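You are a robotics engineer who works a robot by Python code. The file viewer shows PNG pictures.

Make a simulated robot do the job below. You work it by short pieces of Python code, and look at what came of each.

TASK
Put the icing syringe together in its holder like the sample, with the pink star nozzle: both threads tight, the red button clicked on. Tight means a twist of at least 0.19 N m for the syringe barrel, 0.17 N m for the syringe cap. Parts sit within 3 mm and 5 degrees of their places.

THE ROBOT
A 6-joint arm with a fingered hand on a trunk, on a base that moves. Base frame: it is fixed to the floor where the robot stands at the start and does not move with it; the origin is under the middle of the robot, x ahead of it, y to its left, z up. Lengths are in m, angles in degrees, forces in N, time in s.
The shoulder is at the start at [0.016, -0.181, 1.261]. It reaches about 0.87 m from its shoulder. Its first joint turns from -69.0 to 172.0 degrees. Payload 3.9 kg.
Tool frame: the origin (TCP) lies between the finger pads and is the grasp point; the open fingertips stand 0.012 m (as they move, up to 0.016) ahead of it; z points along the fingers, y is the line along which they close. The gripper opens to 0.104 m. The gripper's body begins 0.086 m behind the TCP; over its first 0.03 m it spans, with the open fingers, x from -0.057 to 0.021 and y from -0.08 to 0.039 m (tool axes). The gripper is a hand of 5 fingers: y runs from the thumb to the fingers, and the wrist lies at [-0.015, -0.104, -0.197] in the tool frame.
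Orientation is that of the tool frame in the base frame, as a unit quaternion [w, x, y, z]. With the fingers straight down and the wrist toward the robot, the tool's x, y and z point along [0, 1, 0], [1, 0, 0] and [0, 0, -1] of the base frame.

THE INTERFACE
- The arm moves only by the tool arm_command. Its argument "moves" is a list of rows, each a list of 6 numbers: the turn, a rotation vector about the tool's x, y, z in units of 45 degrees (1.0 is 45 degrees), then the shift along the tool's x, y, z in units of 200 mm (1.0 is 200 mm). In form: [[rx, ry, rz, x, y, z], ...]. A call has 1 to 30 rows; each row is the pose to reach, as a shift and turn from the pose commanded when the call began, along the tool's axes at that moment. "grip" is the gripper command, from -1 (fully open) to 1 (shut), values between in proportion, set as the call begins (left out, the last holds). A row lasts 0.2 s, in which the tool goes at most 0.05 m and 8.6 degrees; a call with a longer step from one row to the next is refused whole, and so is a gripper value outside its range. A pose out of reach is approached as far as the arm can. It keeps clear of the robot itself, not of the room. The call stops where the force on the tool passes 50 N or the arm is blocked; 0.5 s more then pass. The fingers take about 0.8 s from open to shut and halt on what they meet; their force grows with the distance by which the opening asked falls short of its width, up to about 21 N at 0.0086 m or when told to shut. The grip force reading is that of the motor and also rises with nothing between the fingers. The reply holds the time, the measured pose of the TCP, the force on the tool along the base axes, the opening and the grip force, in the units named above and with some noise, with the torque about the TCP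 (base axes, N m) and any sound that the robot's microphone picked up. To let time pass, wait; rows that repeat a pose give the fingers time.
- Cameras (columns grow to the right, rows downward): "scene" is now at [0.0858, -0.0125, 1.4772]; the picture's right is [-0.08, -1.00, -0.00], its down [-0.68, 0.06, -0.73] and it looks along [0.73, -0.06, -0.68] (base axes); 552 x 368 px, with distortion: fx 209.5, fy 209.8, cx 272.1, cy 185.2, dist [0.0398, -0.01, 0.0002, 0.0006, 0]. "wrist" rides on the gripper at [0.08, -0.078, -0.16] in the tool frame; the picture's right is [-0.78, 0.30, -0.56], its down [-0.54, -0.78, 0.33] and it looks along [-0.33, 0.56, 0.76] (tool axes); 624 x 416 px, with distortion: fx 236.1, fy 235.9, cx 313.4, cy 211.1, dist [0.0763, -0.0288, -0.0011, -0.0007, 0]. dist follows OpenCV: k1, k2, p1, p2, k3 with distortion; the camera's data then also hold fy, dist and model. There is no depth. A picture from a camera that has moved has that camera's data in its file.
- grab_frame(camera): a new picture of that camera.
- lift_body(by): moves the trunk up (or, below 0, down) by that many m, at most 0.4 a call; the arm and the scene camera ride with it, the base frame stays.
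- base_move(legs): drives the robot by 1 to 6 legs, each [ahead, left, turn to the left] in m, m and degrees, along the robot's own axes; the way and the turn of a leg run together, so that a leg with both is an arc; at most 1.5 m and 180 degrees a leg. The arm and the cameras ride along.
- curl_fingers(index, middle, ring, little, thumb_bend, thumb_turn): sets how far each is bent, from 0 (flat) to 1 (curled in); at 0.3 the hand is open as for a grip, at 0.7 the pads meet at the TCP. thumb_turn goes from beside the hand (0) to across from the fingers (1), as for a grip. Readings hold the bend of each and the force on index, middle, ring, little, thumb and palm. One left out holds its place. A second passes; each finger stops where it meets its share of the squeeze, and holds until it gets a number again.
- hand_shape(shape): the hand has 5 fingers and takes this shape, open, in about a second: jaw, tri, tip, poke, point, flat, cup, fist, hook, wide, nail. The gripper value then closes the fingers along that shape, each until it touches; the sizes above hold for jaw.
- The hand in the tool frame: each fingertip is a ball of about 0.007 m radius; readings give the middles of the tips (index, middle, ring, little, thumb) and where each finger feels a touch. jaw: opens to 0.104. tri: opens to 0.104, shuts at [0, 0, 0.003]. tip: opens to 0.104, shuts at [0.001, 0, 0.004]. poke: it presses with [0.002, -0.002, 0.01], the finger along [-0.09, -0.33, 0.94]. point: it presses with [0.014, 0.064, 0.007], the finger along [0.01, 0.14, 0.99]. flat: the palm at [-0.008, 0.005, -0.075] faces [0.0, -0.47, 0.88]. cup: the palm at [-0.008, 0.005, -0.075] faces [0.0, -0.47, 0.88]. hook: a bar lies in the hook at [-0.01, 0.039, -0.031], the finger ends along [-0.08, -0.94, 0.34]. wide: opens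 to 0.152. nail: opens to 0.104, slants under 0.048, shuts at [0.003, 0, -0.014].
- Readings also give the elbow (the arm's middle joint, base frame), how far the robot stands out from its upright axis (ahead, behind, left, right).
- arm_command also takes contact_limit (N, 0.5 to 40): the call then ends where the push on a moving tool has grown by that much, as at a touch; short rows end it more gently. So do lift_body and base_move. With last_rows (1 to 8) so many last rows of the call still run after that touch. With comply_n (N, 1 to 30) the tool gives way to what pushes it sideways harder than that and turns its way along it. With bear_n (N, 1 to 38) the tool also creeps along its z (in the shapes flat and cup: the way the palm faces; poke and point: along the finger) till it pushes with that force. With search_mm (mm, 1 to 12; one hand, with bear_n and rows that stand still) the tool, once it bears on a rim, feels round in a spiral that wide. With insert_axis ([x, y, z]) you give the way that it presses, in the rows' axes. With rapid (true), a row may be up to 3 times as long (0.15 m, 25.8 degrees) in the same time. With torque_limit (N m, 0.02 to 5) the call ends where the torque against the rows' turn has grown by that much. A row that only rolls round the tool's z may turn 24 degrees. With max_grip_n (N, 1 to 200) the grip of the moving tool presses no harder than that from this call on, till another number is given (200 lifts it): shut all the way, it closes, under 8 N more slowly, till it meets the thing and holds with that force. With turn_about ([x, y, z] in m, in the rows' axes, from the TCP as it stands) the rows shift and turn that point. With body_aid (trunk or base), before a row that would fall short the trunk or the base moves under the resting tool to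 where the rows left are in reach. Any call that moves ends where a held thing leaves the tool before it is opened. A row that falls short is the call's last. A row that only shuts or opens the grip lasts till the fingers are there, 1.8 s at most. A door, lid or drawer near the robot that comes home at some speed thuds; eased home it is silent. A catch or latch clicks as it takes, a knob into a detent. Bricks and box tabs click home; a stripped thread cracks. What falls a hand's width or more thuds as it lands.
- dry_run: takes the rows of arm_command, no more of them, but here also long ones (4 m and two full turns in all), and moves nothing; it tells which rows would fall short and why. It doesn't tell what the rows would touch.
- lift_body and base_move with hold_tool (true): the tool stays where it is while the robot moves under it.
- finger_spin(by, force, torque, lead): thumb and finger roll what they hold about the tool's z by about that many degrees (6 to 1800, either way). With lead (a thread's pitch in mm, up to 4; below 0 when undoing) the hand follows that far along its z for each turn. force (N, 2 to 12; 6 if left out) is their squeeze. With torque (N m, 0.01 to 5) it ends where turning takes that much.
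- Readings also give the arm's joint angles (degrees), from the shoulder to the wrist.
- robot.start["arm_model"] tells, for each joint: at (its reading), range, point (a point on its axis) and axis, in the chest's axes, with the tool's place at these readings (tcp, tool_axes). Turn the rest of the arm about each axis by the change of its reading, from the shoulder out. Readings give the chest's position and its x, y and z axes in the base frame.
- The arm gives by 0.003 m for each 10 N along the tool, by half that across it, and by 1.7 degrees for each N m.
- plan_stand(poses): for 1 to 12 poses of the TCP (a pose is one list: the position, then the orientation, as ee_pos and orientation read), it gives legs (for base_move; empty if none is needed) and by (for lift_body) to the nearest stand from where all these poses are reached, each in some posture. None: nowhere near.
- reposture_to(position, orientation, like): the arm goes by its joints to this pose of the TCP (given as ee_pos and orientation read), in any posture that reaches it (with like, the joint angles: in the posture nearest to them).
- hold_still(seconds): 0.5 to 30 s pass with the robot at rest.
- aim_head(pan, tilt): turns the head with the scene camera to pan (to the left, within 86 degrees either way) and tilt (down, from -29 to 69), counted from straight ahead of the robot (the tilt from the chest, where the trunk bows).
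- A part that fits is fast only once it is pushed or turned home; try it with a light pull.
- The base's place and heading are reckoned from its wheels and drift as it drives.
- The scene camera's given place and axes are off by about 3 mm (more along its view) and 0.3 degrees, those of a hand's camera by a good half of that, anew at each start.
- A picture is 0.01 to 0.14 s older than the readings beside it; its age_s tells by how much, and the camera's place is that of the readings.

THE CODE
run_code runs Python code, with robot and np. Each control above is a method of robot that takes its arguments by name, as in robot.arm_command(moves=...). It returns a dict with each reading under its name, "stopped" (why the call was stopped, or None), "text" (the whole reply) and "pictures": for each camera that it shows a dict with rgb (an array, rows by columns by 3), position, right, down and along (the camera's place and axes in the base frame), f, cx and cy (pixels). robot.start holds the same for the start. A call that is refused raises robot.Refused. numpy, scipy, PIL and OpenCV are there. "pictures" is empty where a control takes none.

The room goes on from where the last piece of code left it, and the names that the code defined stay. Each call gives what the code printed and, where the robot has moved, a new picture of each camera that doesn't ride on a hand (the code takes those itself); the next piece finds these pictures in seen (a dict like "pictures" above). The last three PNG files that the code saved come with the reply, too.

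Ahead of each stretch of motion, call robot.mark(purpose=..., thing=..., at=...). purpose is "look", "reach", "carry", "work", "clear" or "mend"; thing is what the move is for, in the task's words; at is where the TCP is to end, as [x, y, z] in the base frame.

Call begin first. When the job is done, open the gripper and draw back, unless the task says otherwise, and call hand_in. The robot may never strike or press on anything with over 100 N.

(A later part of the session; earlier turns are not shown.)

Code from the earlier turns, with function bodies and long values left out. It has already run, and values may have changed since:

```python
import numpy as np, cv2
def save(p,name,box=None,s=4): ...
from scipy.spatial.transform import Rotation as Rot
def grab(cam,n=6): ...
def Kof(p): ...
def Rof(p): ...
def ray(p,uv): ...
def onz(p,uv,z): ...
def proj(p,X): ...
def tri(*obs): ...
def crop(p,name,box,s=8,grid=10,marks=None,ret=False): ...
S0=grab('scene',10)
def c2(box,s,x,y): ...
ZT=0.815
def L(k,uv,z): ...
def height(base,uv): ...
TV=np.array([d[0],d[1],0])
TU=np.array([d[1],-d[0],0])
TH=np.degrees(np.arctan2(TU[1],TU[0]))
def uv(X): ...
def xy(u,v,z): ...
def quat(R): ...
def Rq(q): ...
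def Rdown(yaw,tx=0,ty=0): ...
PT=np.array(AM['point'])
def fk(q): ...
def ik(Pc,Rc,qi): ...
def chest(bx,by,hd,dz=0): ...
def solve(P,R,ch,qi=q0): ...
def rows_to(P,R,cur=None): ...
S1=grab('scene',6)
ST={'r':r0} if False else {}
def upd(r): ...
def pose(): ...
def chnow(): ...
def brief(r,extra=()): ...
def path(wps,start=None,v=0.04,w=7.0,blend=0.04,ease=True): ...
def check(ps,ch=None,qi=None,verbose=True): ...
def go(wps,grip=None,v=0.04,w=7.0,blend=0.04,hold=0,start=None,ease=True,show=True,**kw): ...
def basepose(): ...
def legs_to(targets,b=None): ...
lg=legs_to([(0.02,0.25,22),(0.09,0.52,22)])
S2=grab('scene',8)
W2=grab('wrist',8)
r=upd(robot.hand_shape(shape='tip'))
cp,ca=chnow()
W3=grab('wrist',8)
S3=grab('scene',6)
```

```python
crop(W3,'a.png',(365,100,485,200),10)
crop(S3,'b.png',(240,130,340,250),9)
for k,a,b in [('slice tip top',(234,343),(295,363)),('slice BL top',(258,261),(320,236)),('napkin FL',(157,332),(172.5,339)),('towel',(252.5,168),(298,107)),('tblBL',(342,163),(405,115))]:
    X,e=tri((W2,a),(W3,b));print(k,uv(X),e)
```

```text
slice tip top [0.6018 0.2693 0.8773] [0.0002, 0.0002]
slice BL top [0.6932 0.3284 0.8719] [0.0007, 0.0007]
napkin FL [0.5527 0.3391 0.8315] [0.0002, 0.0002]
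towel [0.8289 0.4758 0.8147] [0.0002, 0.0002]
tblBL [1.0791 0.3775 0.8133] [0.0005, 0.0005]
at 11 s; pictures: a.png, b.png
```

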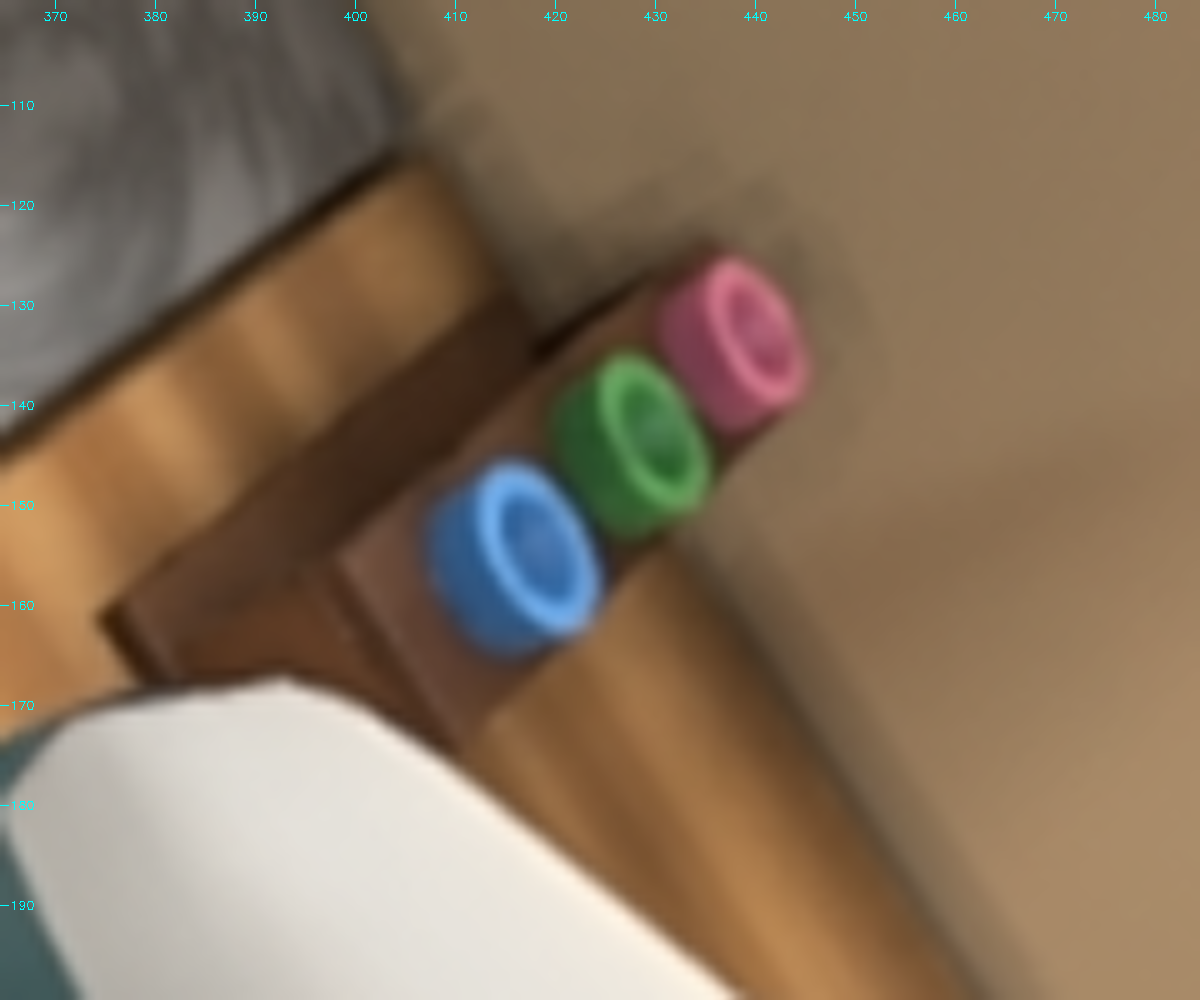

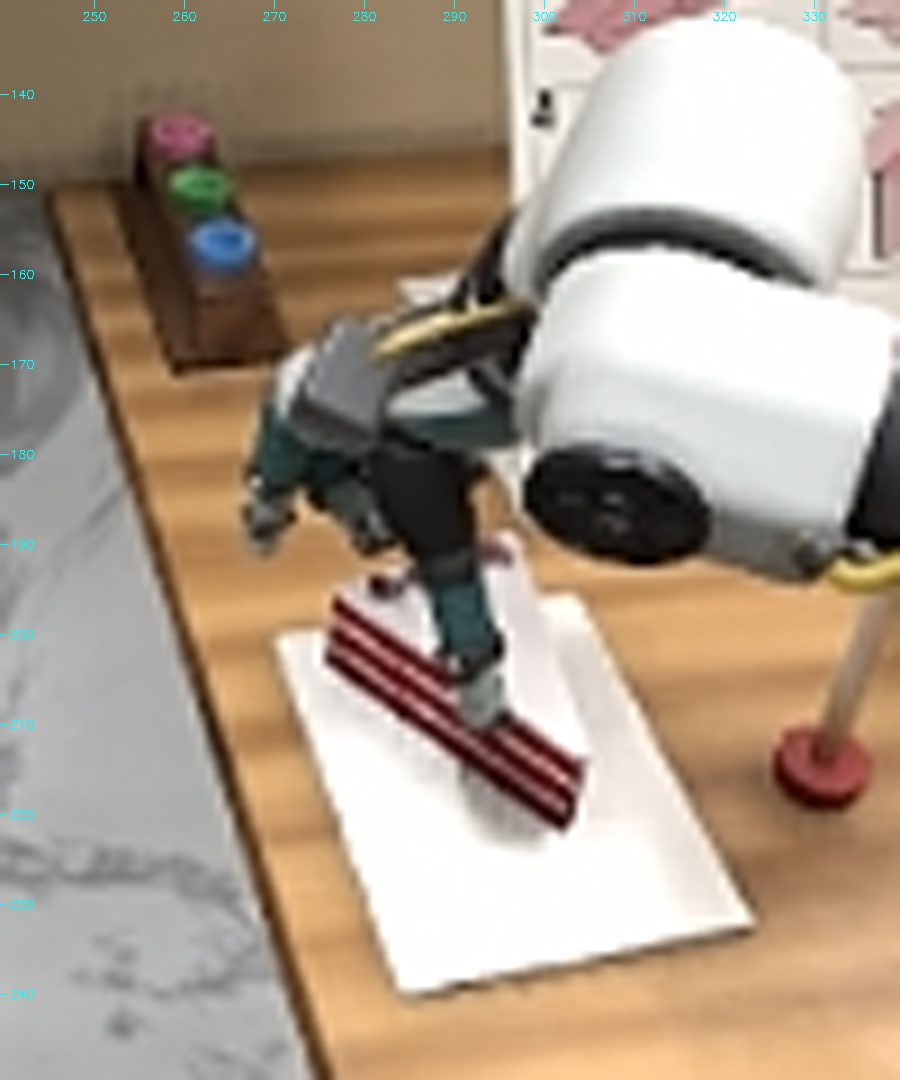

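```python
for k,a,b,c in [('pink',(439.6,132.3),(259.7,144.3),(129,167.5)),('blue',(418,154),(263.8,156),(126.3,181))]:
    for ob in [((W3,a),(S3,b)),((W3,a),(S0,c))]:
        X,e=tri(*ob);print(k,uv(X),e)
def chest_at(u,v,h):
    b0=basepose();cp,ca=chnow();Rz=Rot.from_euler('z',TH+h-b0[2],degrees=True).as_matrix()
    return xy(u,v,0)+Rz@(cp-np.r_[b0[:2],0]),Rz@ca
def carry(P,R,u,v,h):
    b0=basepose();Rz=Rot.from_euler('z',TH+h-b0[2],degrees=True).as_matrix()
    return xy(u,v,0)+Rz@(P-np.r_[b0[:2],0]),Rz@R
for st in [(0.215,0.58,28),(0.225,0.61,30)]:
    ch=chest_at(*st);print(st,'shoulder',uv(ch[0]+ch[1]@PT[1]))
    P1,R1=xy(0.76,0.21,0.99),Rdown(TH-8)
    ps=path([(P1,R1)]);q=check(ps,verbose=2)
    P2,R2=carry(P1,R1,*st)
    ps=path([(xy(1.0,0.315,0.91),Rdown(TH-15)),(xy(1.045,0.314,0.90),Rdown(TH-15)),(xy(1.045,0.314,0.86),Rdown(TH-15))],start=(P2,R2));check(ps,ch,q,2)
```

```text
pink [1.0707 0.3115 0.8551] [0.0008, 0.0008]
pink [1.056  0.3124 0.8608] [0.0009, 0.0009]
blue [1.0026 0.3052 0.8337] [0.0015, 0.0015]
blue [0.9526 0.3124 0.8612] [0.0001, 0.0001]
(0.215, 0.58, 28) shoulder [0.3374 0.4392 1.1375]
0 [0.661 0.323 0.908] [  3.  82.   0. 124.  62. -66.  39.] 0.0016 elb [0.35 0.07 1.09] wr [0.59 0.28 1.11]
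2 [0.697 0.282 0.938] [  8.  83.   0. 117.  62. -69.  43.] 0.0014 elb [0.35 0.07 1.1 ] wr [0.61 0.25 1.14]
4 [0.737 0.236 0.972] [ -0. 100.   0. 109.  68. -56.  55.] 0.0 elb [0.36 0.08 1.19] wr [0.64 0.22 1.17]
6 [0.76 0.21 0.99] [ -5. 107.   0. 103.  71. -52.  60.] 0.0 elb [0.36 0.09 1.23] wr [0.65 0.21 1.19]
0 [0.923 0.327 0.982] [ -9. 110.   0. 102.  72. -48.  63.] 0.0 elb [0.54 0.19 1.24] wr [0.82 0.32 1.18]
2 [0.965 0.321 0.943] [-28. 122.   0.  91.  77. -33.  73.] 0.0 elb [0.58 0.25 1.27] wr [0.86 0.32 1.14]
4 [1.016 0.315 0.907] [-48. 135.   0.  73. 100. -22.  67.] 0.0 elb [0.63 0.33 1.25] wr [0.91 0.33 1.1 ]
6 [1.045 0.314 0.872] [-63. 143.   0.  53. 137. -21.  39.] 0.0 elb [0.66 0.38 1.2 ] wr [0.94 0.33 1.07]
7 [1.045 0.314 0.86 ] [-66. 143.   0.  51. 139. -20.  39.] 0.0 elb [0.66 0.39 1.19] wr [0.94 0.33 1.06]
(0.225, 0.61, 30) shoulder [0.3522 0.4735 1.1375]
0 [0.661 0.323 0.908] [  3.  82.   0. 124.  62. -66.  39.] 0.0016 elb [0.35 0.07 1.09] wr [0.59 0.28 1.11]
2 [0.697 0.282 0.938] [  8.  83.   0. 117.  62. -69.  43.] 0.0014 elb [0.35 0.07 1.1 ] wr [0.61 0.25 1.14]
4 [0.737 0.236 0.972] [ -0. 100.   0. 109.  68. -56.  55.] 0.0 elb [0.36 0.08 1.19] wr [0.64 0.22 1.17]
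6 [0.76 0.21 0.99] [ -5. 107.   0. 103.  71. -52.  60.] 0.0 elb [0.36 0.09 1.23] wr [0.65 0.21 1.19]
0 [0.939 0.377 0.982] [ -7. 108.   0. 102.  71. -50.  62.] 0.0 elb [0.56 0.23 1.23] wr [0.83 0.37 1.18]
2 [0.971 0.344 0.944] [-21. 114.   0.  92.  73. -39.  68.] 0.0 elb [0.58 0.26 1.24] wr [0.87 0.35 1.14]
4 [1.016 0.317 0.908] [-41. 125.   0.  76.  90. -25.  68.] 0.0 elb [0.63 0.32 1.24] wr [0.91 0.33 1.11]
6 [1.045 0.314 0.872] [-58. 135.   0.  59. 124. -19.  46.] 0.0 elb [0.66 0.38 1.21] wr [0.94 0.33 1.07]
7 [1.045 0.314 0.86 ] [-60. 135.   0.  58. 126. -17.  45.] 0.0 elb [0.67 0.38 1.2 ] wr [0.94 0.33 1.06]
at 11 s; pictures: none, as the robot has not moved
```

```python
crop(S3,'a.png',(235,265,305,368),9)
for px in [(254,346),(261,345),(269,340),(276,339)]: print(uv(onz(S3,px,0)))
P1,R1=xy(0.90,0.32,0.94),Rdown(TH-10)
ps=path([(xy(0.72,0.345,0.95),Rdown(TH+12)),(P1,R1)]);q=check(ps,verbose=1)
print(robot.dry_run(moves=[rows_to(P,R,pose()) for P,R in ps])['text'])
for f in [0.25,.5,.75,1]:
    st=np.array([0.08,0.511,23.9])*(1-f)+f*np.array([0.255,0.64,21]);ch=chest_at(*st);q=check([(P1,R1)],ch,q)
ps=path([(xy(1.02,0.315,0.91),Rdown(TH-15)),(xy(1.06,0.314,0.90),Rdown(TH-15)),(xy(1.06,0.314,0.86),Rdown(TH-15))],start=(P1,R1));check(ps,ch,q,1)
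```

```text
[0.5032 0.4296 0.    ]
[0.4989 0.3935 0.    ]
[0.5098 0.3479 0.    ]
[0.5056 0.3105 0.    ]
0 [0.664 0.333 0.91 ] [ 12.  68.   0. 123.  57. -79.  33.] 0.0 elb [0.35 0.1  1.02] wr [0.59 0.29 1.11]
1 [0.686 0.338 0.926] [ 23.  56.   0. 120.  49. -91.  29.] 0.0 elb [0.38 0.14 0.97] wr [0.6  0.29 1.13]
2 [0.717 0.341 0.941] [ 32.  45.   0. 114.  38. -98.  25.] 0.0 elb [0.4  0.2  0.94] wr [0.62 0.3  1.14]
3 [0.751 0.34  0.948] [  40.   38.    0.  105.   29. -101.   20.] 0.0 elb [0.43 0.24 0.93] wr [0.65 0.31 1.14]
4 [0.787 0.336 0.946] [ 46.  33.   0.  95.  21. -99.  17.] 0.0 elb [0.45 0.28 0.94] wr [0.68 0.31 1.14]
5 [0.824 0.331 0.944] [ 53.  29.   0.  83.  14. -94.  15.] 0.0 elb [0.47 0.31 0.96] wr [0.72 0.32 1.14]
6 [0.86  0.326 0.942] [ 60.  26.   0.  69.   8. -88.  15.] 0.0 elb [0.48 0.33 0.98] wr [0.75 0.32 1.14]
7 [0.887 0.322 0.941] [ 66.  24.   0.  57.   3. -82.  15.] 0.0 elb [0.5  0.35 1.01] wr [0.78 0.32 1.14]
8 [0.9  0.32 0.94] [ 70.  24.   0.  50.   1. -79.  16.] 0.0 elb [0.51 0.35 1.03] wr [0.79 0.32 1.14]
every row is in reach
fingertips at the last pose, as now bent (base frame): [[0.831, 0.569, 0.937], [0.771, 0.553, 0.982], [0.768, 0.536, 0.991], [0.768, 0.524, 0.996], [0.714, 0.555, 0.938]]
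0 [0.9  0.32 0.94] [ 59.  29.   0.  69.   8. -88.  18.] 0.0 elb [0.52 0.34 0.98] wr [0.79 0.32 1.14]
0 [0.9  0.32 0.94] [ 49.  36.   0.  84.  17. -93.  22.] 0.0 elb [0.54 0.32 0.96] wr [0.79 0.32 1.14]
0 [0.9  0.32 0.94] [ 38.  47.   0.  96.  28. -94.  29.] 0.0 elb [0.54 0.28 0.96] wr [0.79 0.32 1.14]
0 [0.9  0.32 0.94] [ 19.  69.   0. 107.  46. -82.  45.] 0.0 elb [0.52 0.22 1.03] wr [0.79 0.32 1.14]
0 [0.911 0.32  0.937] [ 25.  62.   0. 104.  41. -86.  40.] 0.0 elb [0.54 0.24 1.  ] wr [0.81 0.32 1.13]
1 [0.935 0.319 0.931] [ 33.  52.   0.  96.  33. -90.  32.] 0.0 elb [0.56 0.28 0.97] wr [0.83 0.32 1.13]
2 [0.967 0.317 0.923] [ 42.  45.   0.  86.  25. -89.  25.] 0.0 elb [0.59 0.32 0.96] wr [0.86 0.33 1.12]
3 [0.999 0.316 0.915] [ 50.  39.   0.  74.  18. -85.  20.] 0.0 elb [0.62 0.36 0.97] wr [0.89 0.33 1.11]
4 [1.03  0.315 0.906] [ 58.  35.   0.  60.  13. -79.  16.] 0.0 elb [0.64 0.39 0.99] wr [0.93 0.33 1.1 ]
5 [1.052 0.314 0.89 ] [ 63.  33.   0.  48.  10. -72.  13.] 0.0 elb [0.66 0.41 1.01] wr [0.95 0.33 1.09]
6 [1.06  0.314 0.872] [ 66.  32.   0.  42.   9. -67.  12.] 0.0 elb [0.66 0.41 1.02] wr [0.96 0.33 1.07]
7 [1.06  0.314 0.86 ] [ 65.  32.   0.  41.   9. -66.  13.] 0.0 elb [0.66 0.41 1.01] wr [0.96 0.33 1.06]
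at 11 s; pictures: scene, a.png
```

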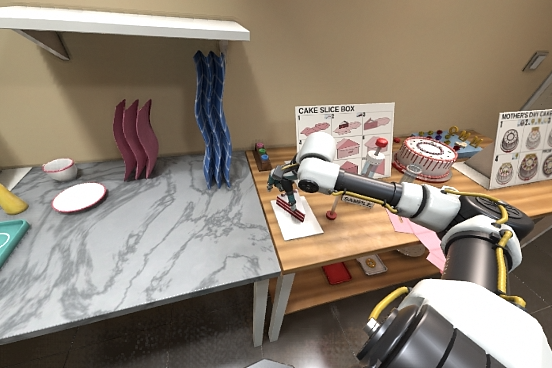

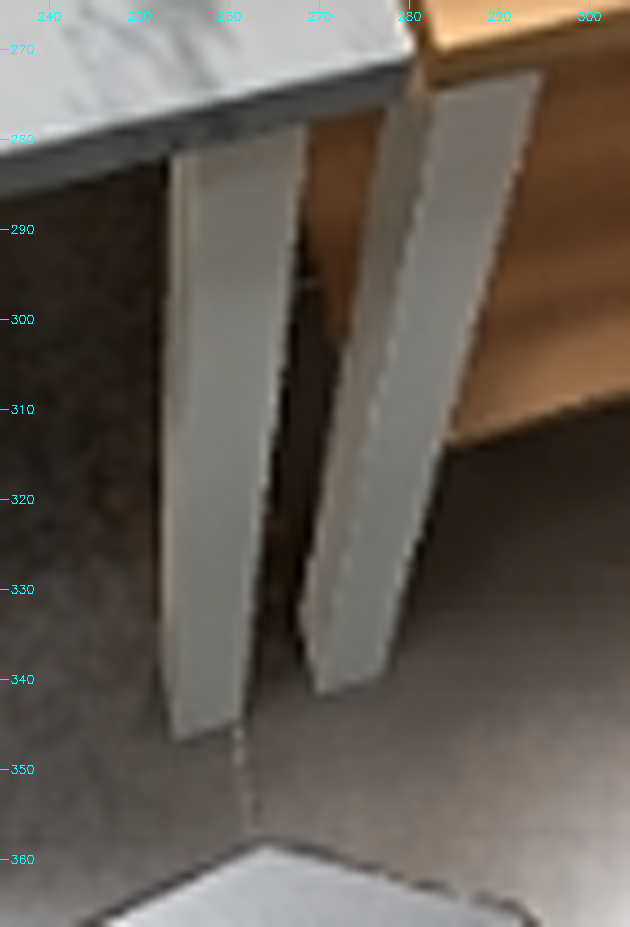

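```python
def G(op): return float(np.clip(1-2*op/0.104,-1,1))
P1,R1=xy(0.905,0.32,0.965),Rdown(TH-15)
r=go([(xy(0.72,0.345,0.97),Rdown(TH+12)),(P1,R1)],grip=G(0.040))
print(uv(np.array(r['elbow'])),r['fingertips'])
W4=grab('wrist',8);save(W4,'a.png',None,2)
```

```text
stopped: None | time_s: 14.3 | ee_pos: [0.7795, 0.565, 0.9654] | force: [-0.6, 0.7, 0.5] | wrist_torque: [-0.01, -0.02, -0.01] | opening: 0.0416 | grasp_force: 0.2 | finger forces: [0.0, 0.1, 0.1, 0.0, 0.0, 0.0] | joint angles: [74.4, 21.8, 0.0, 47.3, -4.7, -81.4, 19.9]
    joints allow a turn about the tool's z of: [30.0, -40.0]
[0.5142 0.3655 1.0473] [[0.0013, 0.0273, 0.0038], [-0.0091, -0.0039, -0.0479], [-0.0247, -0.0073, -0.0548], [-0.0359, -0.0076, -0.062], [-0.0003, -0.028, 0.0029]]
at 14 s; pictures: scene, a.png
```

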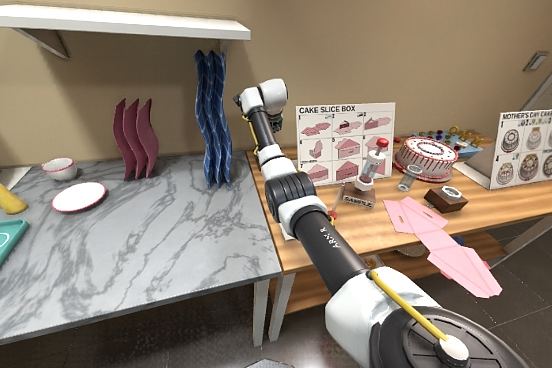

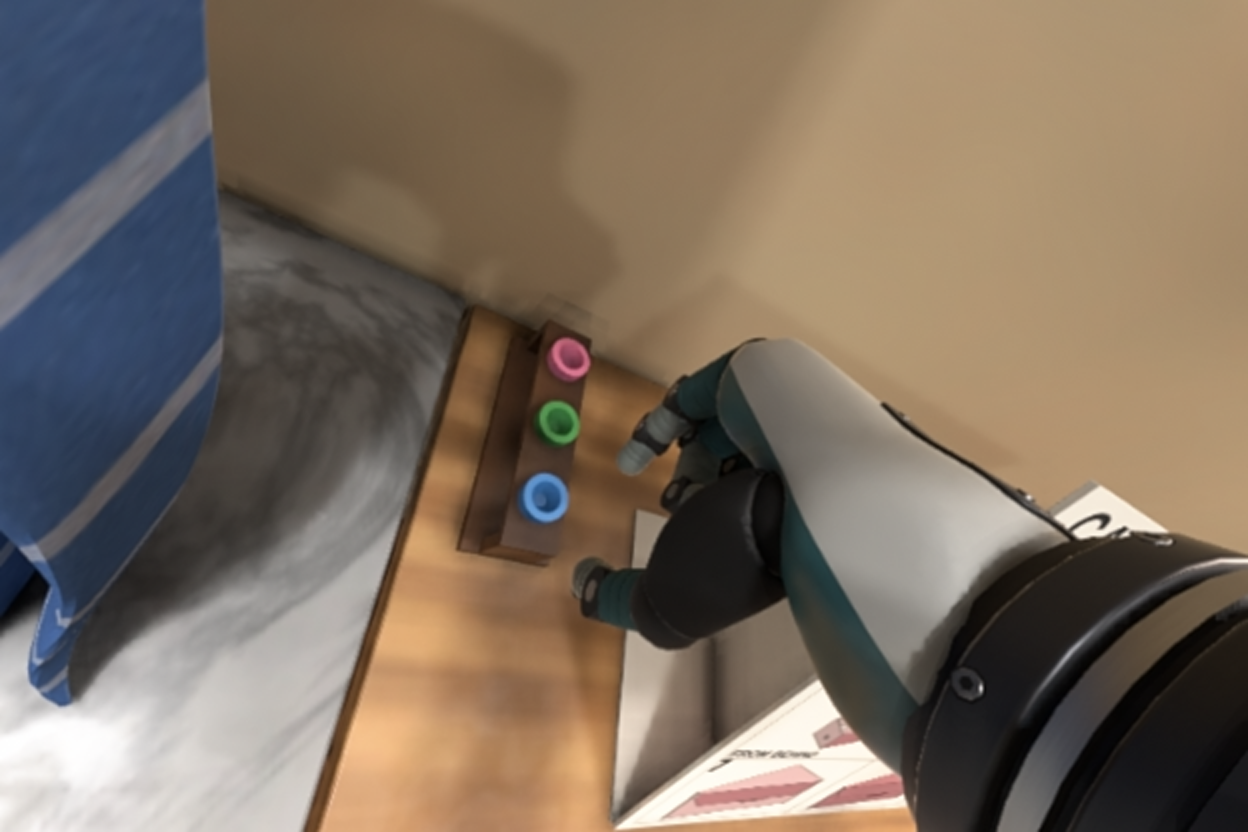

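```python
crop(W4,'a.png',(220,135,320,290),8)
def circ(C,r,n=60,R=np.eye(3)):
    a=np.linspace(0,2*np.pi,n,endpoint=False);return np.array(C)+np.c_[r*np.cos(a),r*np.sin(a),0*a]@R.T
for k,a,b in [('pink',(439.6,132.3),(285,178.3)),('green',(429.3,142.8),(279.5,210.7)),('blue',(418,154),(272.3,248.7)),('tblBL',(405,115),(235,153.5))]:
    X,e=tri((W3,a),(W4,b));print(k,uv(X),e)
    if k=='pink': NZ=X
crop(W4,'b.png',(260,155,310,205),16,marks=proj(W4,circ(NZ,0.013)))
```

```text
pink [1.0348 0.3157 0.8706] [0.0001, 0.0001]
green [0.9846 0.3154 0.8701] [0.0002, 0.0002]
blue [0.933  0.3162 0.8716] [0.0006, 0.0006]
tblBL [1.0814 0.3776 0.812 ] [0.0006, 0.0006]
at 14 s; pictures: a.png, b.png
```

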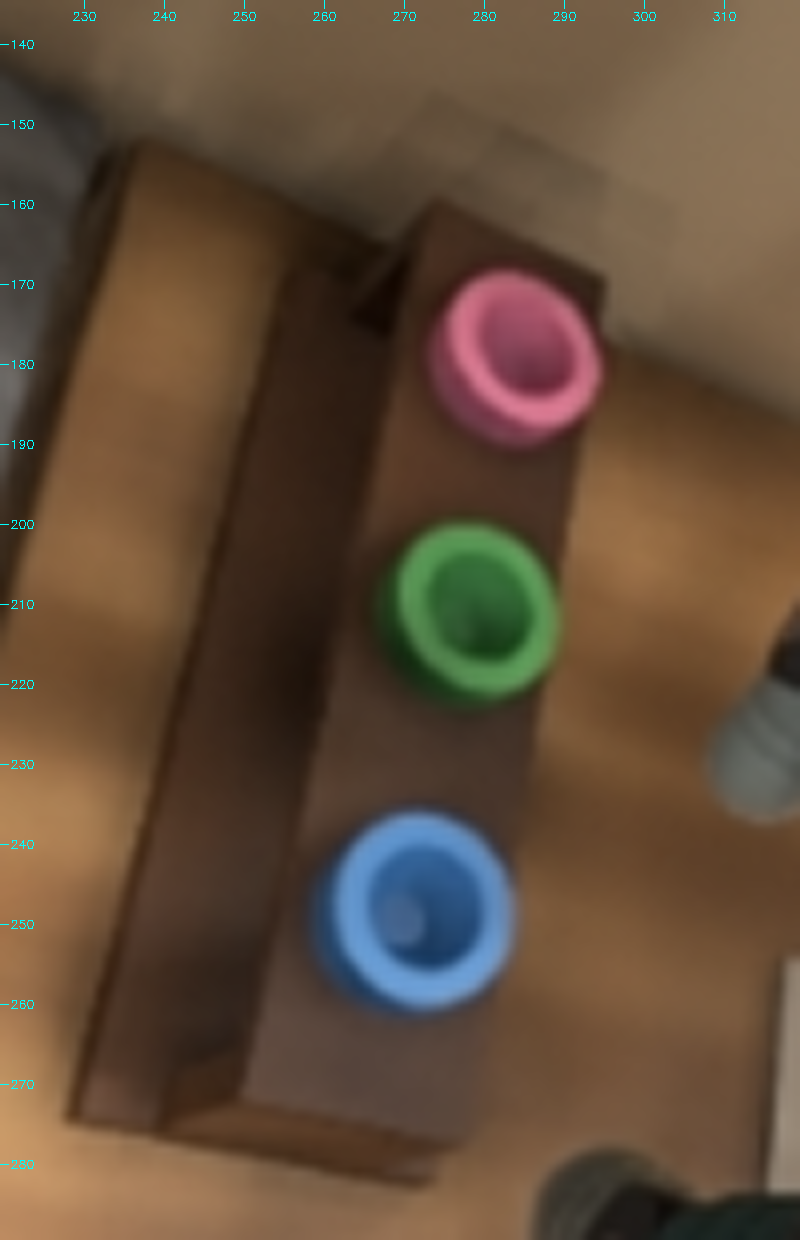

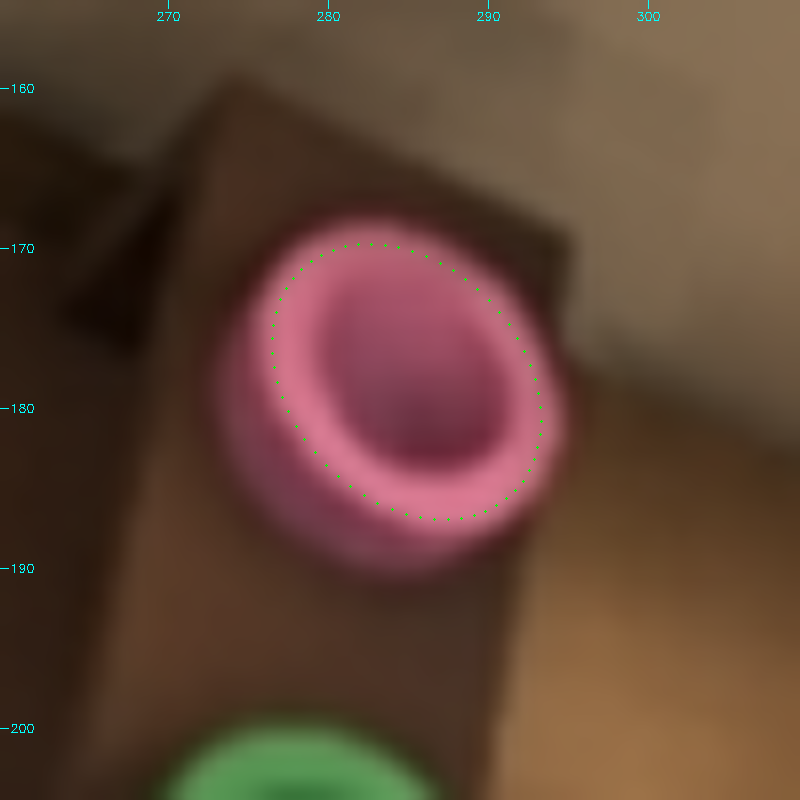

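```python
def tool_pt(p,px,axis,val,PR=None):
    P,R=PR or pose();o,d=ray(p,px);o=R.T@(o-P);d=R.T@d;return o+d*(val-o[axis])/d[axis]
for px in [(324,205),(331,201),(340,189),(365,173),(385,169)]: print(px,tool_pt(W4,px,0,0.003),tool_pt(W4,px,0,0.01))
h=basepose()[2]-TH
lg=legs_to([(0.22,0.58,h)]);print(lg)
r=upd(robot.base_move(legs=lg,hold_tool=True));brief(r,['robot x, y, heading','elbow'])
print(uv(np.r_[basepose()[:2],0]),uv(pose()[0]),uv(np.array(r['elbow'])))
W5=grab('wrist',6);crop(W5,'a.png',(220,135,350,300),7,marks=proj(W5,circ(NZ,0.015)))
```

```text
(324, 205) [ 0.003   0.0491 -0.0028] [ 0.01    0.0376 -0.0172]
(331, 201) [ 0.003   0.0489 -0.0135] [ 0.01    0.0374 -0.0269]
(340, 189) [ 0.003   0.0587 -0.0223] [ 0.01    0.0463 -0.035 ]
(365, 173) [ 0.003   0.0592 -0.0526] [ 0.01    0.0467 -0.0625]
(385, 169) [ 0.003  0.049 -0.074] [ 0.01    0.0375 -0.0819]
[[0.15618668420899146, 0.006684240120080967, 0.0]]
stopped: None | time_s: 18.2 | ee_pos: [0.7772, 0.5629, 0.965] | force: [1.6, -0.2, 0.2] | wrist_torque: [0.0, -0.01, 0.0] | opening: 0.0416 | grasp_force: 0.0 | finger forces: [0.0, 0.0, 0.1, 0.1, 0.0, 0.0] | joint angles: [41.3, 44.1, 0.0, 100.5, 22.3, -103.6, 34.7] | robot x, y, heading: [0.0479, 0.6158, 39.9] | elbow: [0.4667, 0.4318, 0.9558]
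[0.2186 0.5777 0.    ] [0.9038 0.3224 0.965 ] [0.569  0.2836 0.9558]
at 18 s; pictures: scene, a.png
```

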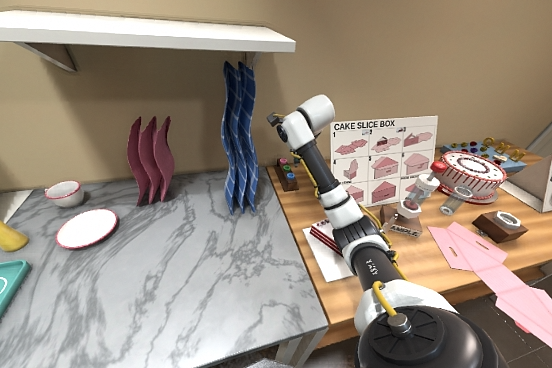

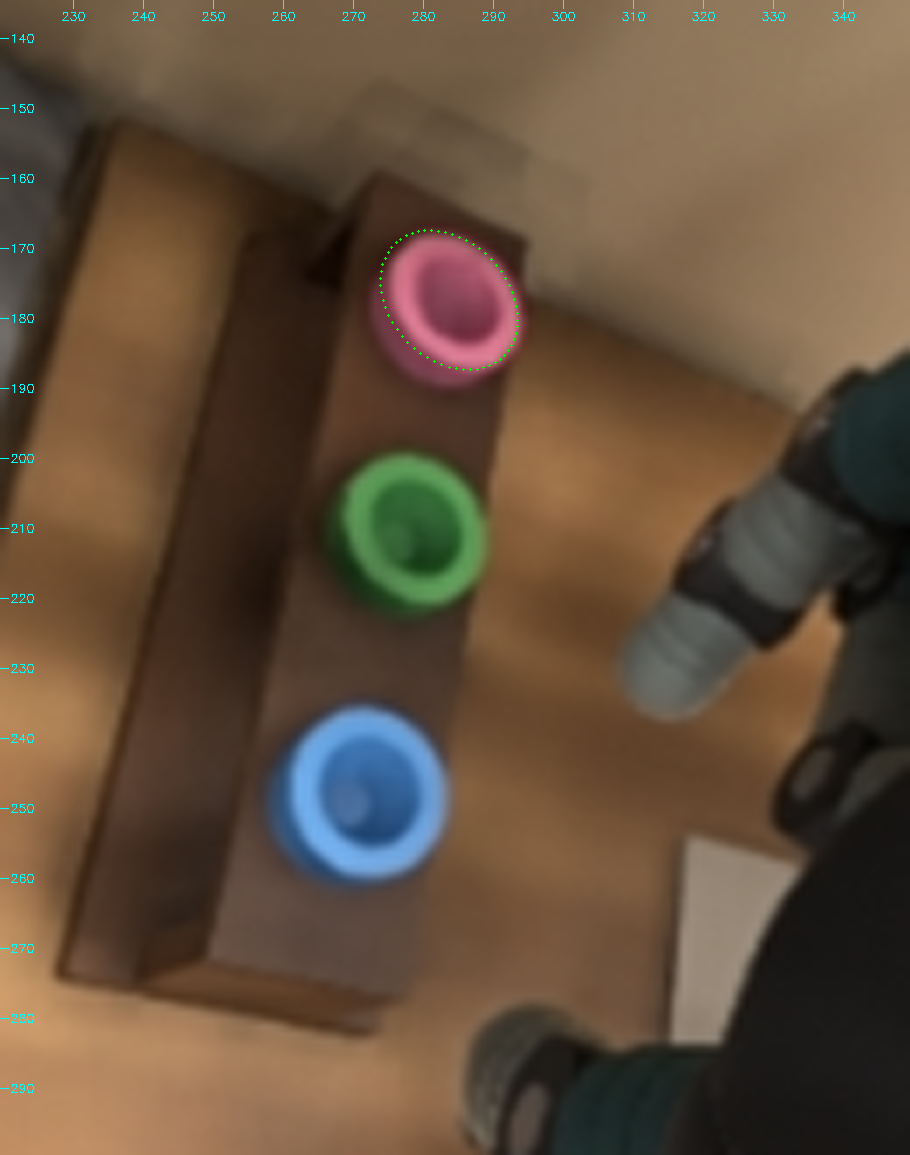

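```python
NZ=onz(W5,(284.4,177.7),0.8706);print(uv(NZ))
NZ3=tri((W3,(439.6,132.3)),(W4,(285,178.3)))[0]
crop(W3,'b.png',(415,115,460,155),20,marks=np.r_[proj(W3,circ(NZ3,0.0148)),proj(W3,circ(NZ3-[0,0,0.012],0.0148))])
RN=Rdown(TH-35,0,12)
TIP=np.array([0.0005,-0.0003,0.0034])
Ph=NZ+[0,0,0.035]-RN@TIP-0.008*TU
ps=path([(xy(0.99,0.32,0.935),Rdown(TH-30,0,10)),(Ph,RN)]);q=check(ps);check([(NZ-RN@TIP-[0,0,.004],RN)],qi=q)
print('cam',uv(Ph+RN@np.array([0.08,-0.078,-0.16])))
r=go([(xy(0.99,0.32,0.935),Rdown(TH-30,0,10)),(Ph,RN)],grip=G(0.038),v=0.03)
print(r['fingertips'])
W6=grab('wrist',6);crop(W6,'a.png',(230,160,400,330),6,marks=proj(W6,circ(NZ,0.015)))
```

```text
[1.0345 0.3149 0.8706]
0 [0.914 0.322 0.961] [  42.   43.    0.   97.   21. -101.   35.] 0.0 elb [0.57 0.29 0.96] wr [0.81 0.34 1.16]
1 [0.936 0.322 0.954] [ 45.  40.   0.  91.  17. -98.  36.] 0.0 elb [0.58 0.31 0.96] wr [0.83 0.33 1.15]
2 [0.965 0.321 0.943] [ 49.  37.   0.  82.  13. -93.  39.] 0.0 elb [0.6  0.33 0.96] wr [0.85 0.33 1.14]
3 [0.994 0.318 0.929] [ 53.  35.   0.  73.  10. -87.  42.] 0.0 elb [0.61 0.34 0.97] wr [0.88 0.33 1.12]
4 [1.016 0.316 0.916] [ 57.  33.   0.  64.   6. -82.  43.] 0.0 elb [0.62 0.36 0.98] wr [0.9  0.33 1.11]
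5 [1.026 0.314 0.909] [ 58.  32.   0.  60.   5. -79.  44.] 0.0 elb [0.62 0.37 0.98] wr [0.91 0.33 1.1 ]
0 [1.034 0.314 0.87 ] [ 58.  31.   0.  54.   4. -72.  44.] 0.0 elb [0.62 0.37 0.98] wr [0.92 0.33 1.06]
cam [0.988  0.3954 1.082 ]
stopped: None | time_s: 20.0 | ee_pos: [0.8974, 0.5891, 0.9072] | force: [0.6, 1.2, -0.1] | wrist_torque: [0.05, 0.01, 0.0] | opening: 0.0356 | grasp_force: 0.1 | finger forces: [0.0, 0.0, 0.0, 0.1, 0.0, 0.1] | joint angles: [58.1, 31.9, 0.0, 60.7, 4.9, -79.7, 43.7]
    joints allow a turn about the tool's z of: [40.0, -70.0]
[[0.0007, 0.0257, 0.0042], [-0.0093, -0.0037, -0.0474], [-0.0247, -0.0073, -0.0548], [-0.0359, -0.0076, -0.062], [0.0002, -0.0273, 0.0022]]
at 20 s; pictures: scene, b.png, a.png
```

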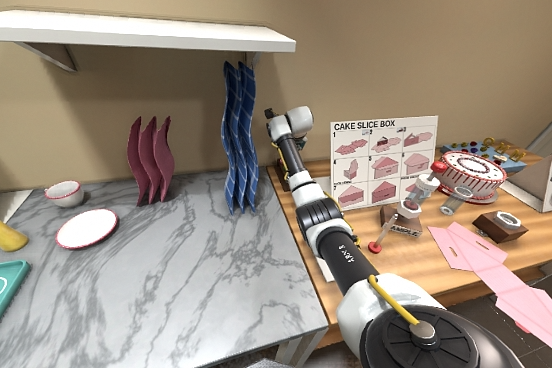

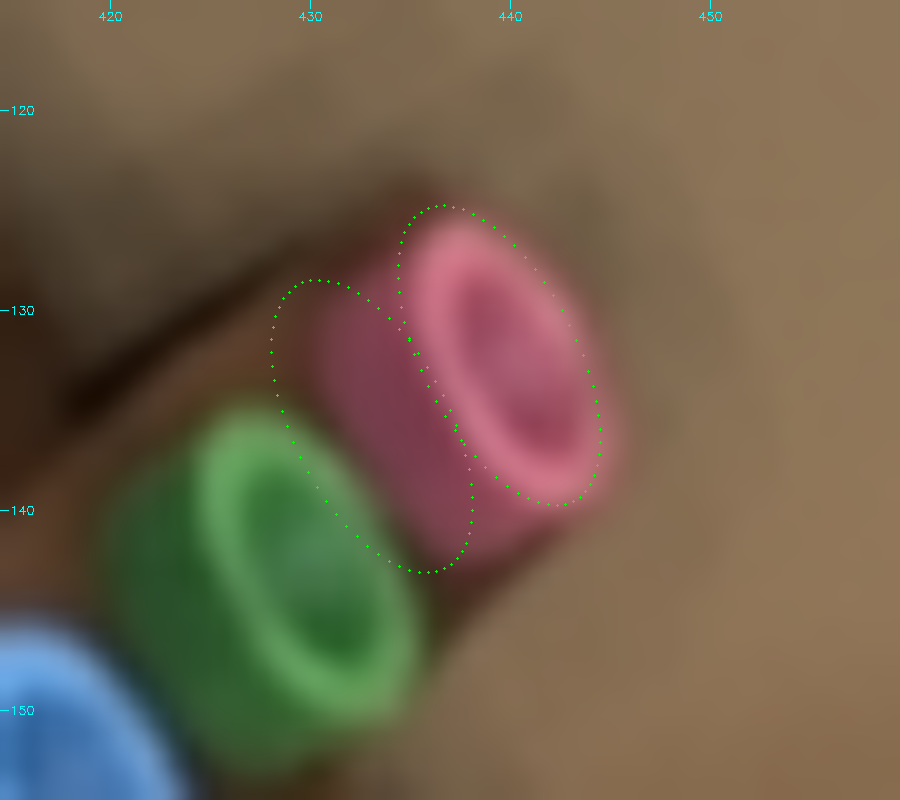

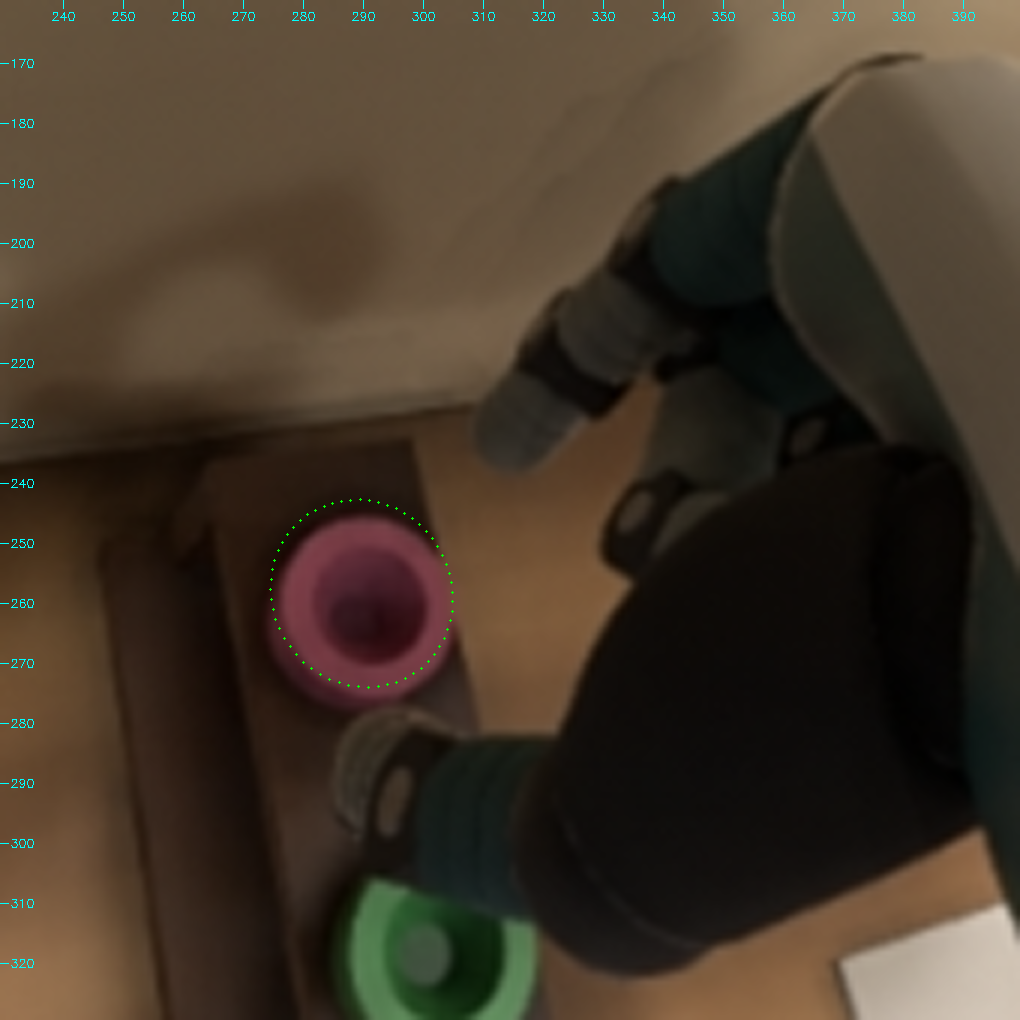

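```python
X,e=tri((W5,(284.4,177.7)),(W6,(290.8,260.2)));print(uv(X),e)
print(uv(onz(W6,(290.8,260.2),0.8706)))
P,R=pose();ft=np.array(ST['r']['fingertips'])
def ball(p,C,r,n=40):
    d=C-p['position'];d/=np.linalg.norm(d);a=np.cross(d,[0,0,1]);a/=np.linalg.norm(a);b=np.cross(d,a)
    return proj(p,circ(C,r,n,np.stack([a,b,d],1)))
def bright(p,g=0.6):
    q=dict(p);q['rgb']=(255*(p['rgb']/255.)**g).astype(np.uint8);return q
mk=np.r_[ball(W6,P+R@ft[0],0.007),ball(W6,P+R@ft[4],0.007),proj(W6,circ(X,0.0145)),proj(W6,circ(X-[0,0,0.009],0.0145))]
crop(bright(W6),'a.png',(255,210,345,310),11,marks=mk)
print(uv(onz(W6,(270,231.5),0.815)),uv(onz(W6,(270,233.5),0.815)))
```

```text
[1.0314 0.3166 0.8749] [0.0001, 0.0001]
[1.0323 0.3148 0.8706]
[1.0827 0.3121 0.815 ] [1.0802 0.3126 0.815 ]
at 20 s; pictures: a.png
```

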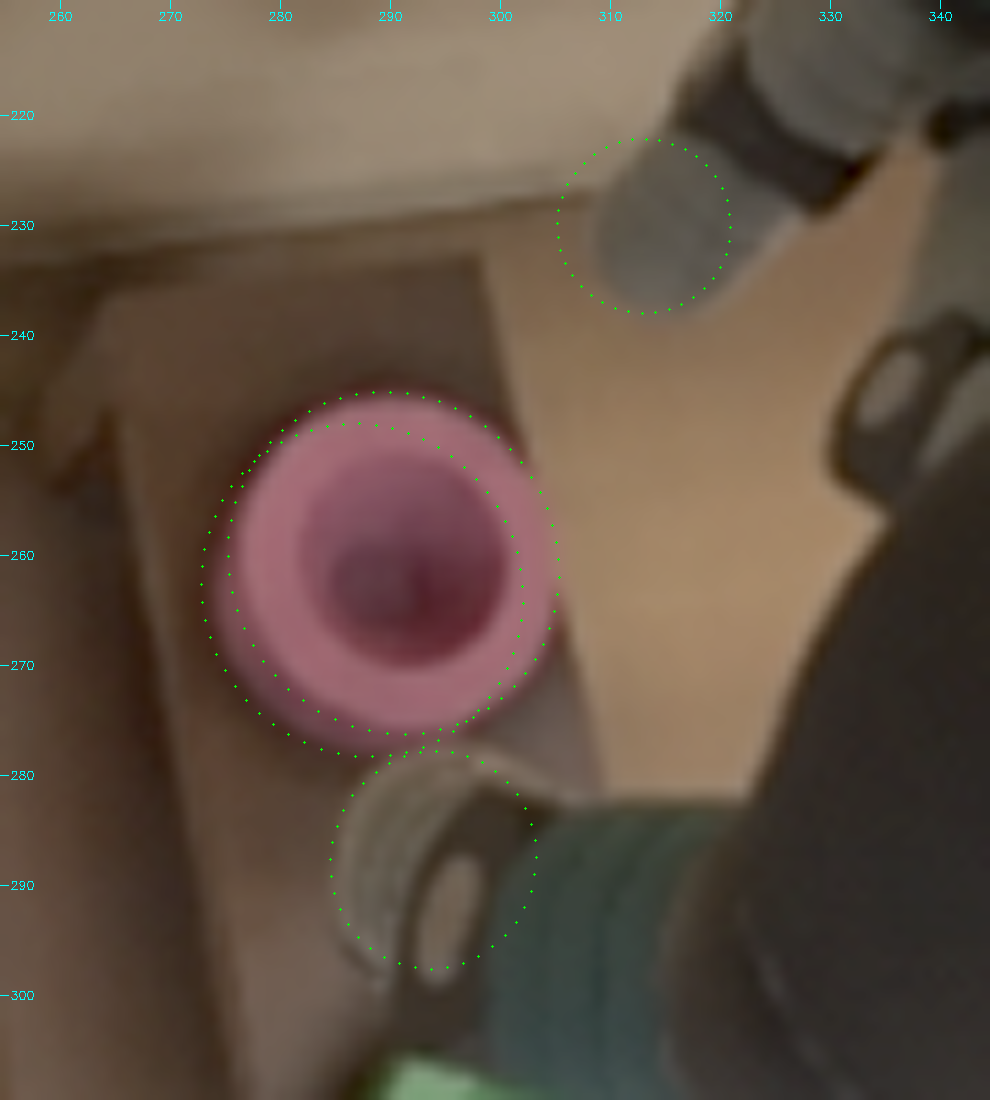

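```python
NZ=onz(W6,(289.8,260.0),0.8730);print(uv(NZ))
TIP=(ft[0]+ft[4])/2
r=go([(NZ+[0,0,0.02]-RN@TIP,RN),(NZ+[0,0,-0.006]-RN@TIP,RN)],v=0.005,blend=0.004,contact_limit=2.0,ease=False)
P,R=pose();print('tips mid',uv(P+R@TIP),r['fingertips'])
W7=grab('wrist',6);crop(bright(W7),'a.png',(250,200,370,320),8,marks=proj(W7,circ(NZ,0.0145)))
```

```text
[1.0321 0.3167 0.873 ]
stopped: stopped in row 8: the force on the tool changed by as much as was asked; the commanded pose now lies on the row's line, as far along as the tool got | time_s: 22.3 | ee_pos: [0.9013, 0.5896, 0.8762] | force: [0.4, -0.9, 0.9] | wrist_torque: [-0.01, 0.02, 0.01] | opening: 0.0361 | grasp_force: 0.1 | finger forces: [0.1, 0.0, 0.0, 0.1, 1.0, 0.0] | joint angles: [56.9, 30.9, 0.0, 56.9, 4.0, -75.0, 44.8]
    touch: [-, -, -, -, [-0.0054, -0.0305, 0.0122]] / joints allow a turn about the tool's z of: [40.0, -70.0] / stopped in row 8: the force on the tool changed by as much as was asked; the commanded pose now lies on the row's line, as far along as the tool got
tips mid [1.0304 0.3147 0.8732] [[0.0007, 0.0257, 0.0042], [-0.0093, -0.0037, -0.0474], [-0.0247, -0.0073, -0.0548], [-0.0359, -0.0076, -0.062], [0.0002, -0.0273, 0.0022]]
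at 22 s; pictures: scene, a.png
```

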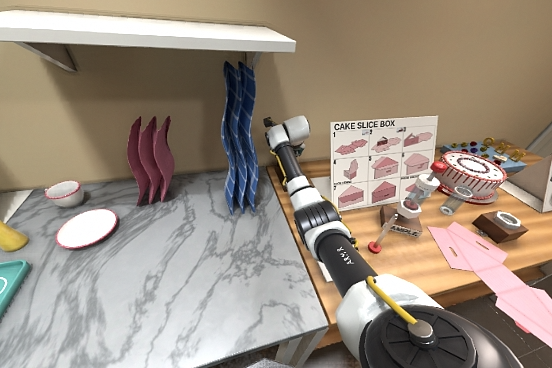

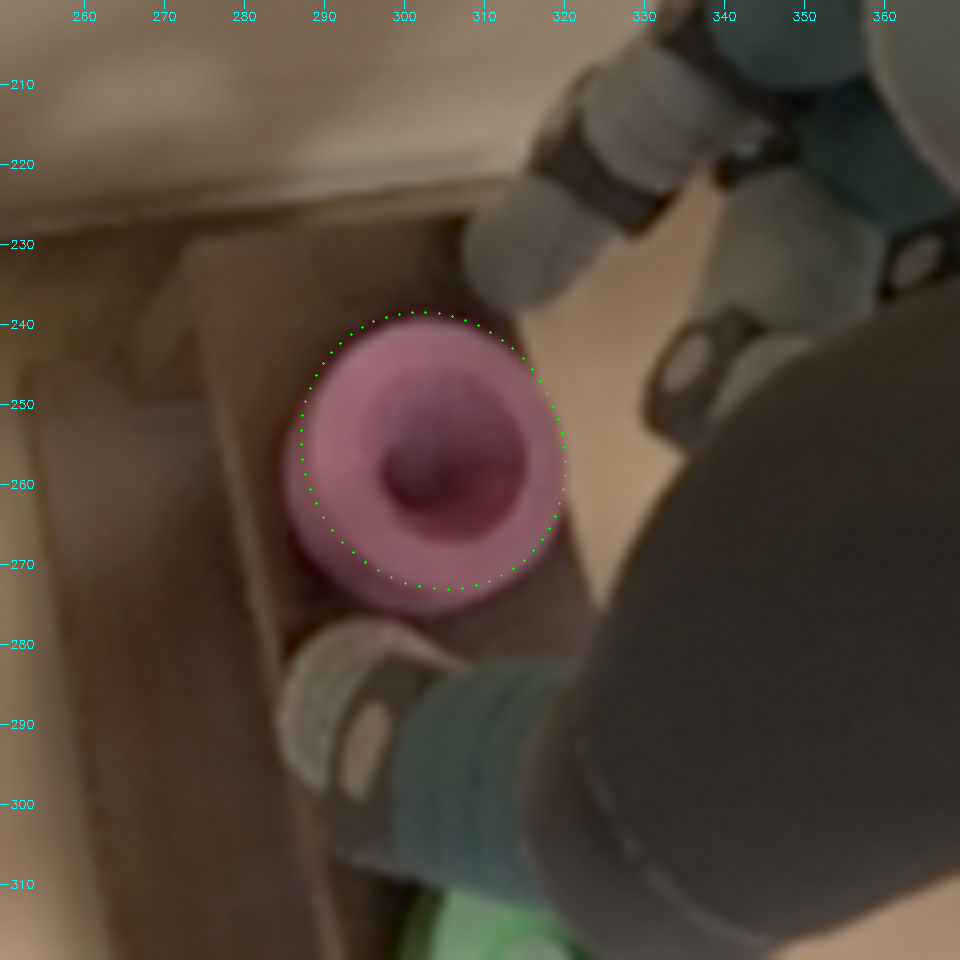

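```python
P,R=pose()
r=go([(P+0.0012*TU+0.0015*TV+[0,0,-0.001],R)],ease=False,show=False)
r=upd(robot.arm_command(moves=[[0]*6]*3,grip=1.0,max_grip_n=6));brief(r,['fingertips'])
W8=grab('wrist',4);crop(bright(W8),'a.png',(250,200,370,320),8)
```

```text
stopped: None | time_s: 24.3 | ee_pos: [0.9028, 0.592, 0.8765] | force: [-1.0, 0.1, 2.5] | wrist_torque: [-0.01, -0.01, -0.02] | opening: 0.0217 | grasp_force: 5.8 | finger forces: [7.1, 0.0, 0.1, 0.0, 7.5, 0.0] | joint angles: [57.4, 30.6, 0.0, 56.1, 3.6, -74.6, 44.7] | fingertips: [[0.0006, 0.0171, 0.0038], [-0.0089, -0.0048, -0.0513], [-0.0257, -0.0073, -0.0584], [-0.0365, -0.0078, -0.0645], [-0.0002, -0.0211, 0.0029]]
    mean force: [-0.56, 0.03, 2.66] / touch: [[-0.0007, 0.0123, 0.0051], -, -, -, [-0.0016, -0.0167, 0.0051]] / joints allow a turn about the tool's z of: [30.0, -70.0]
at 24 s; pictures: scene, a.png
```

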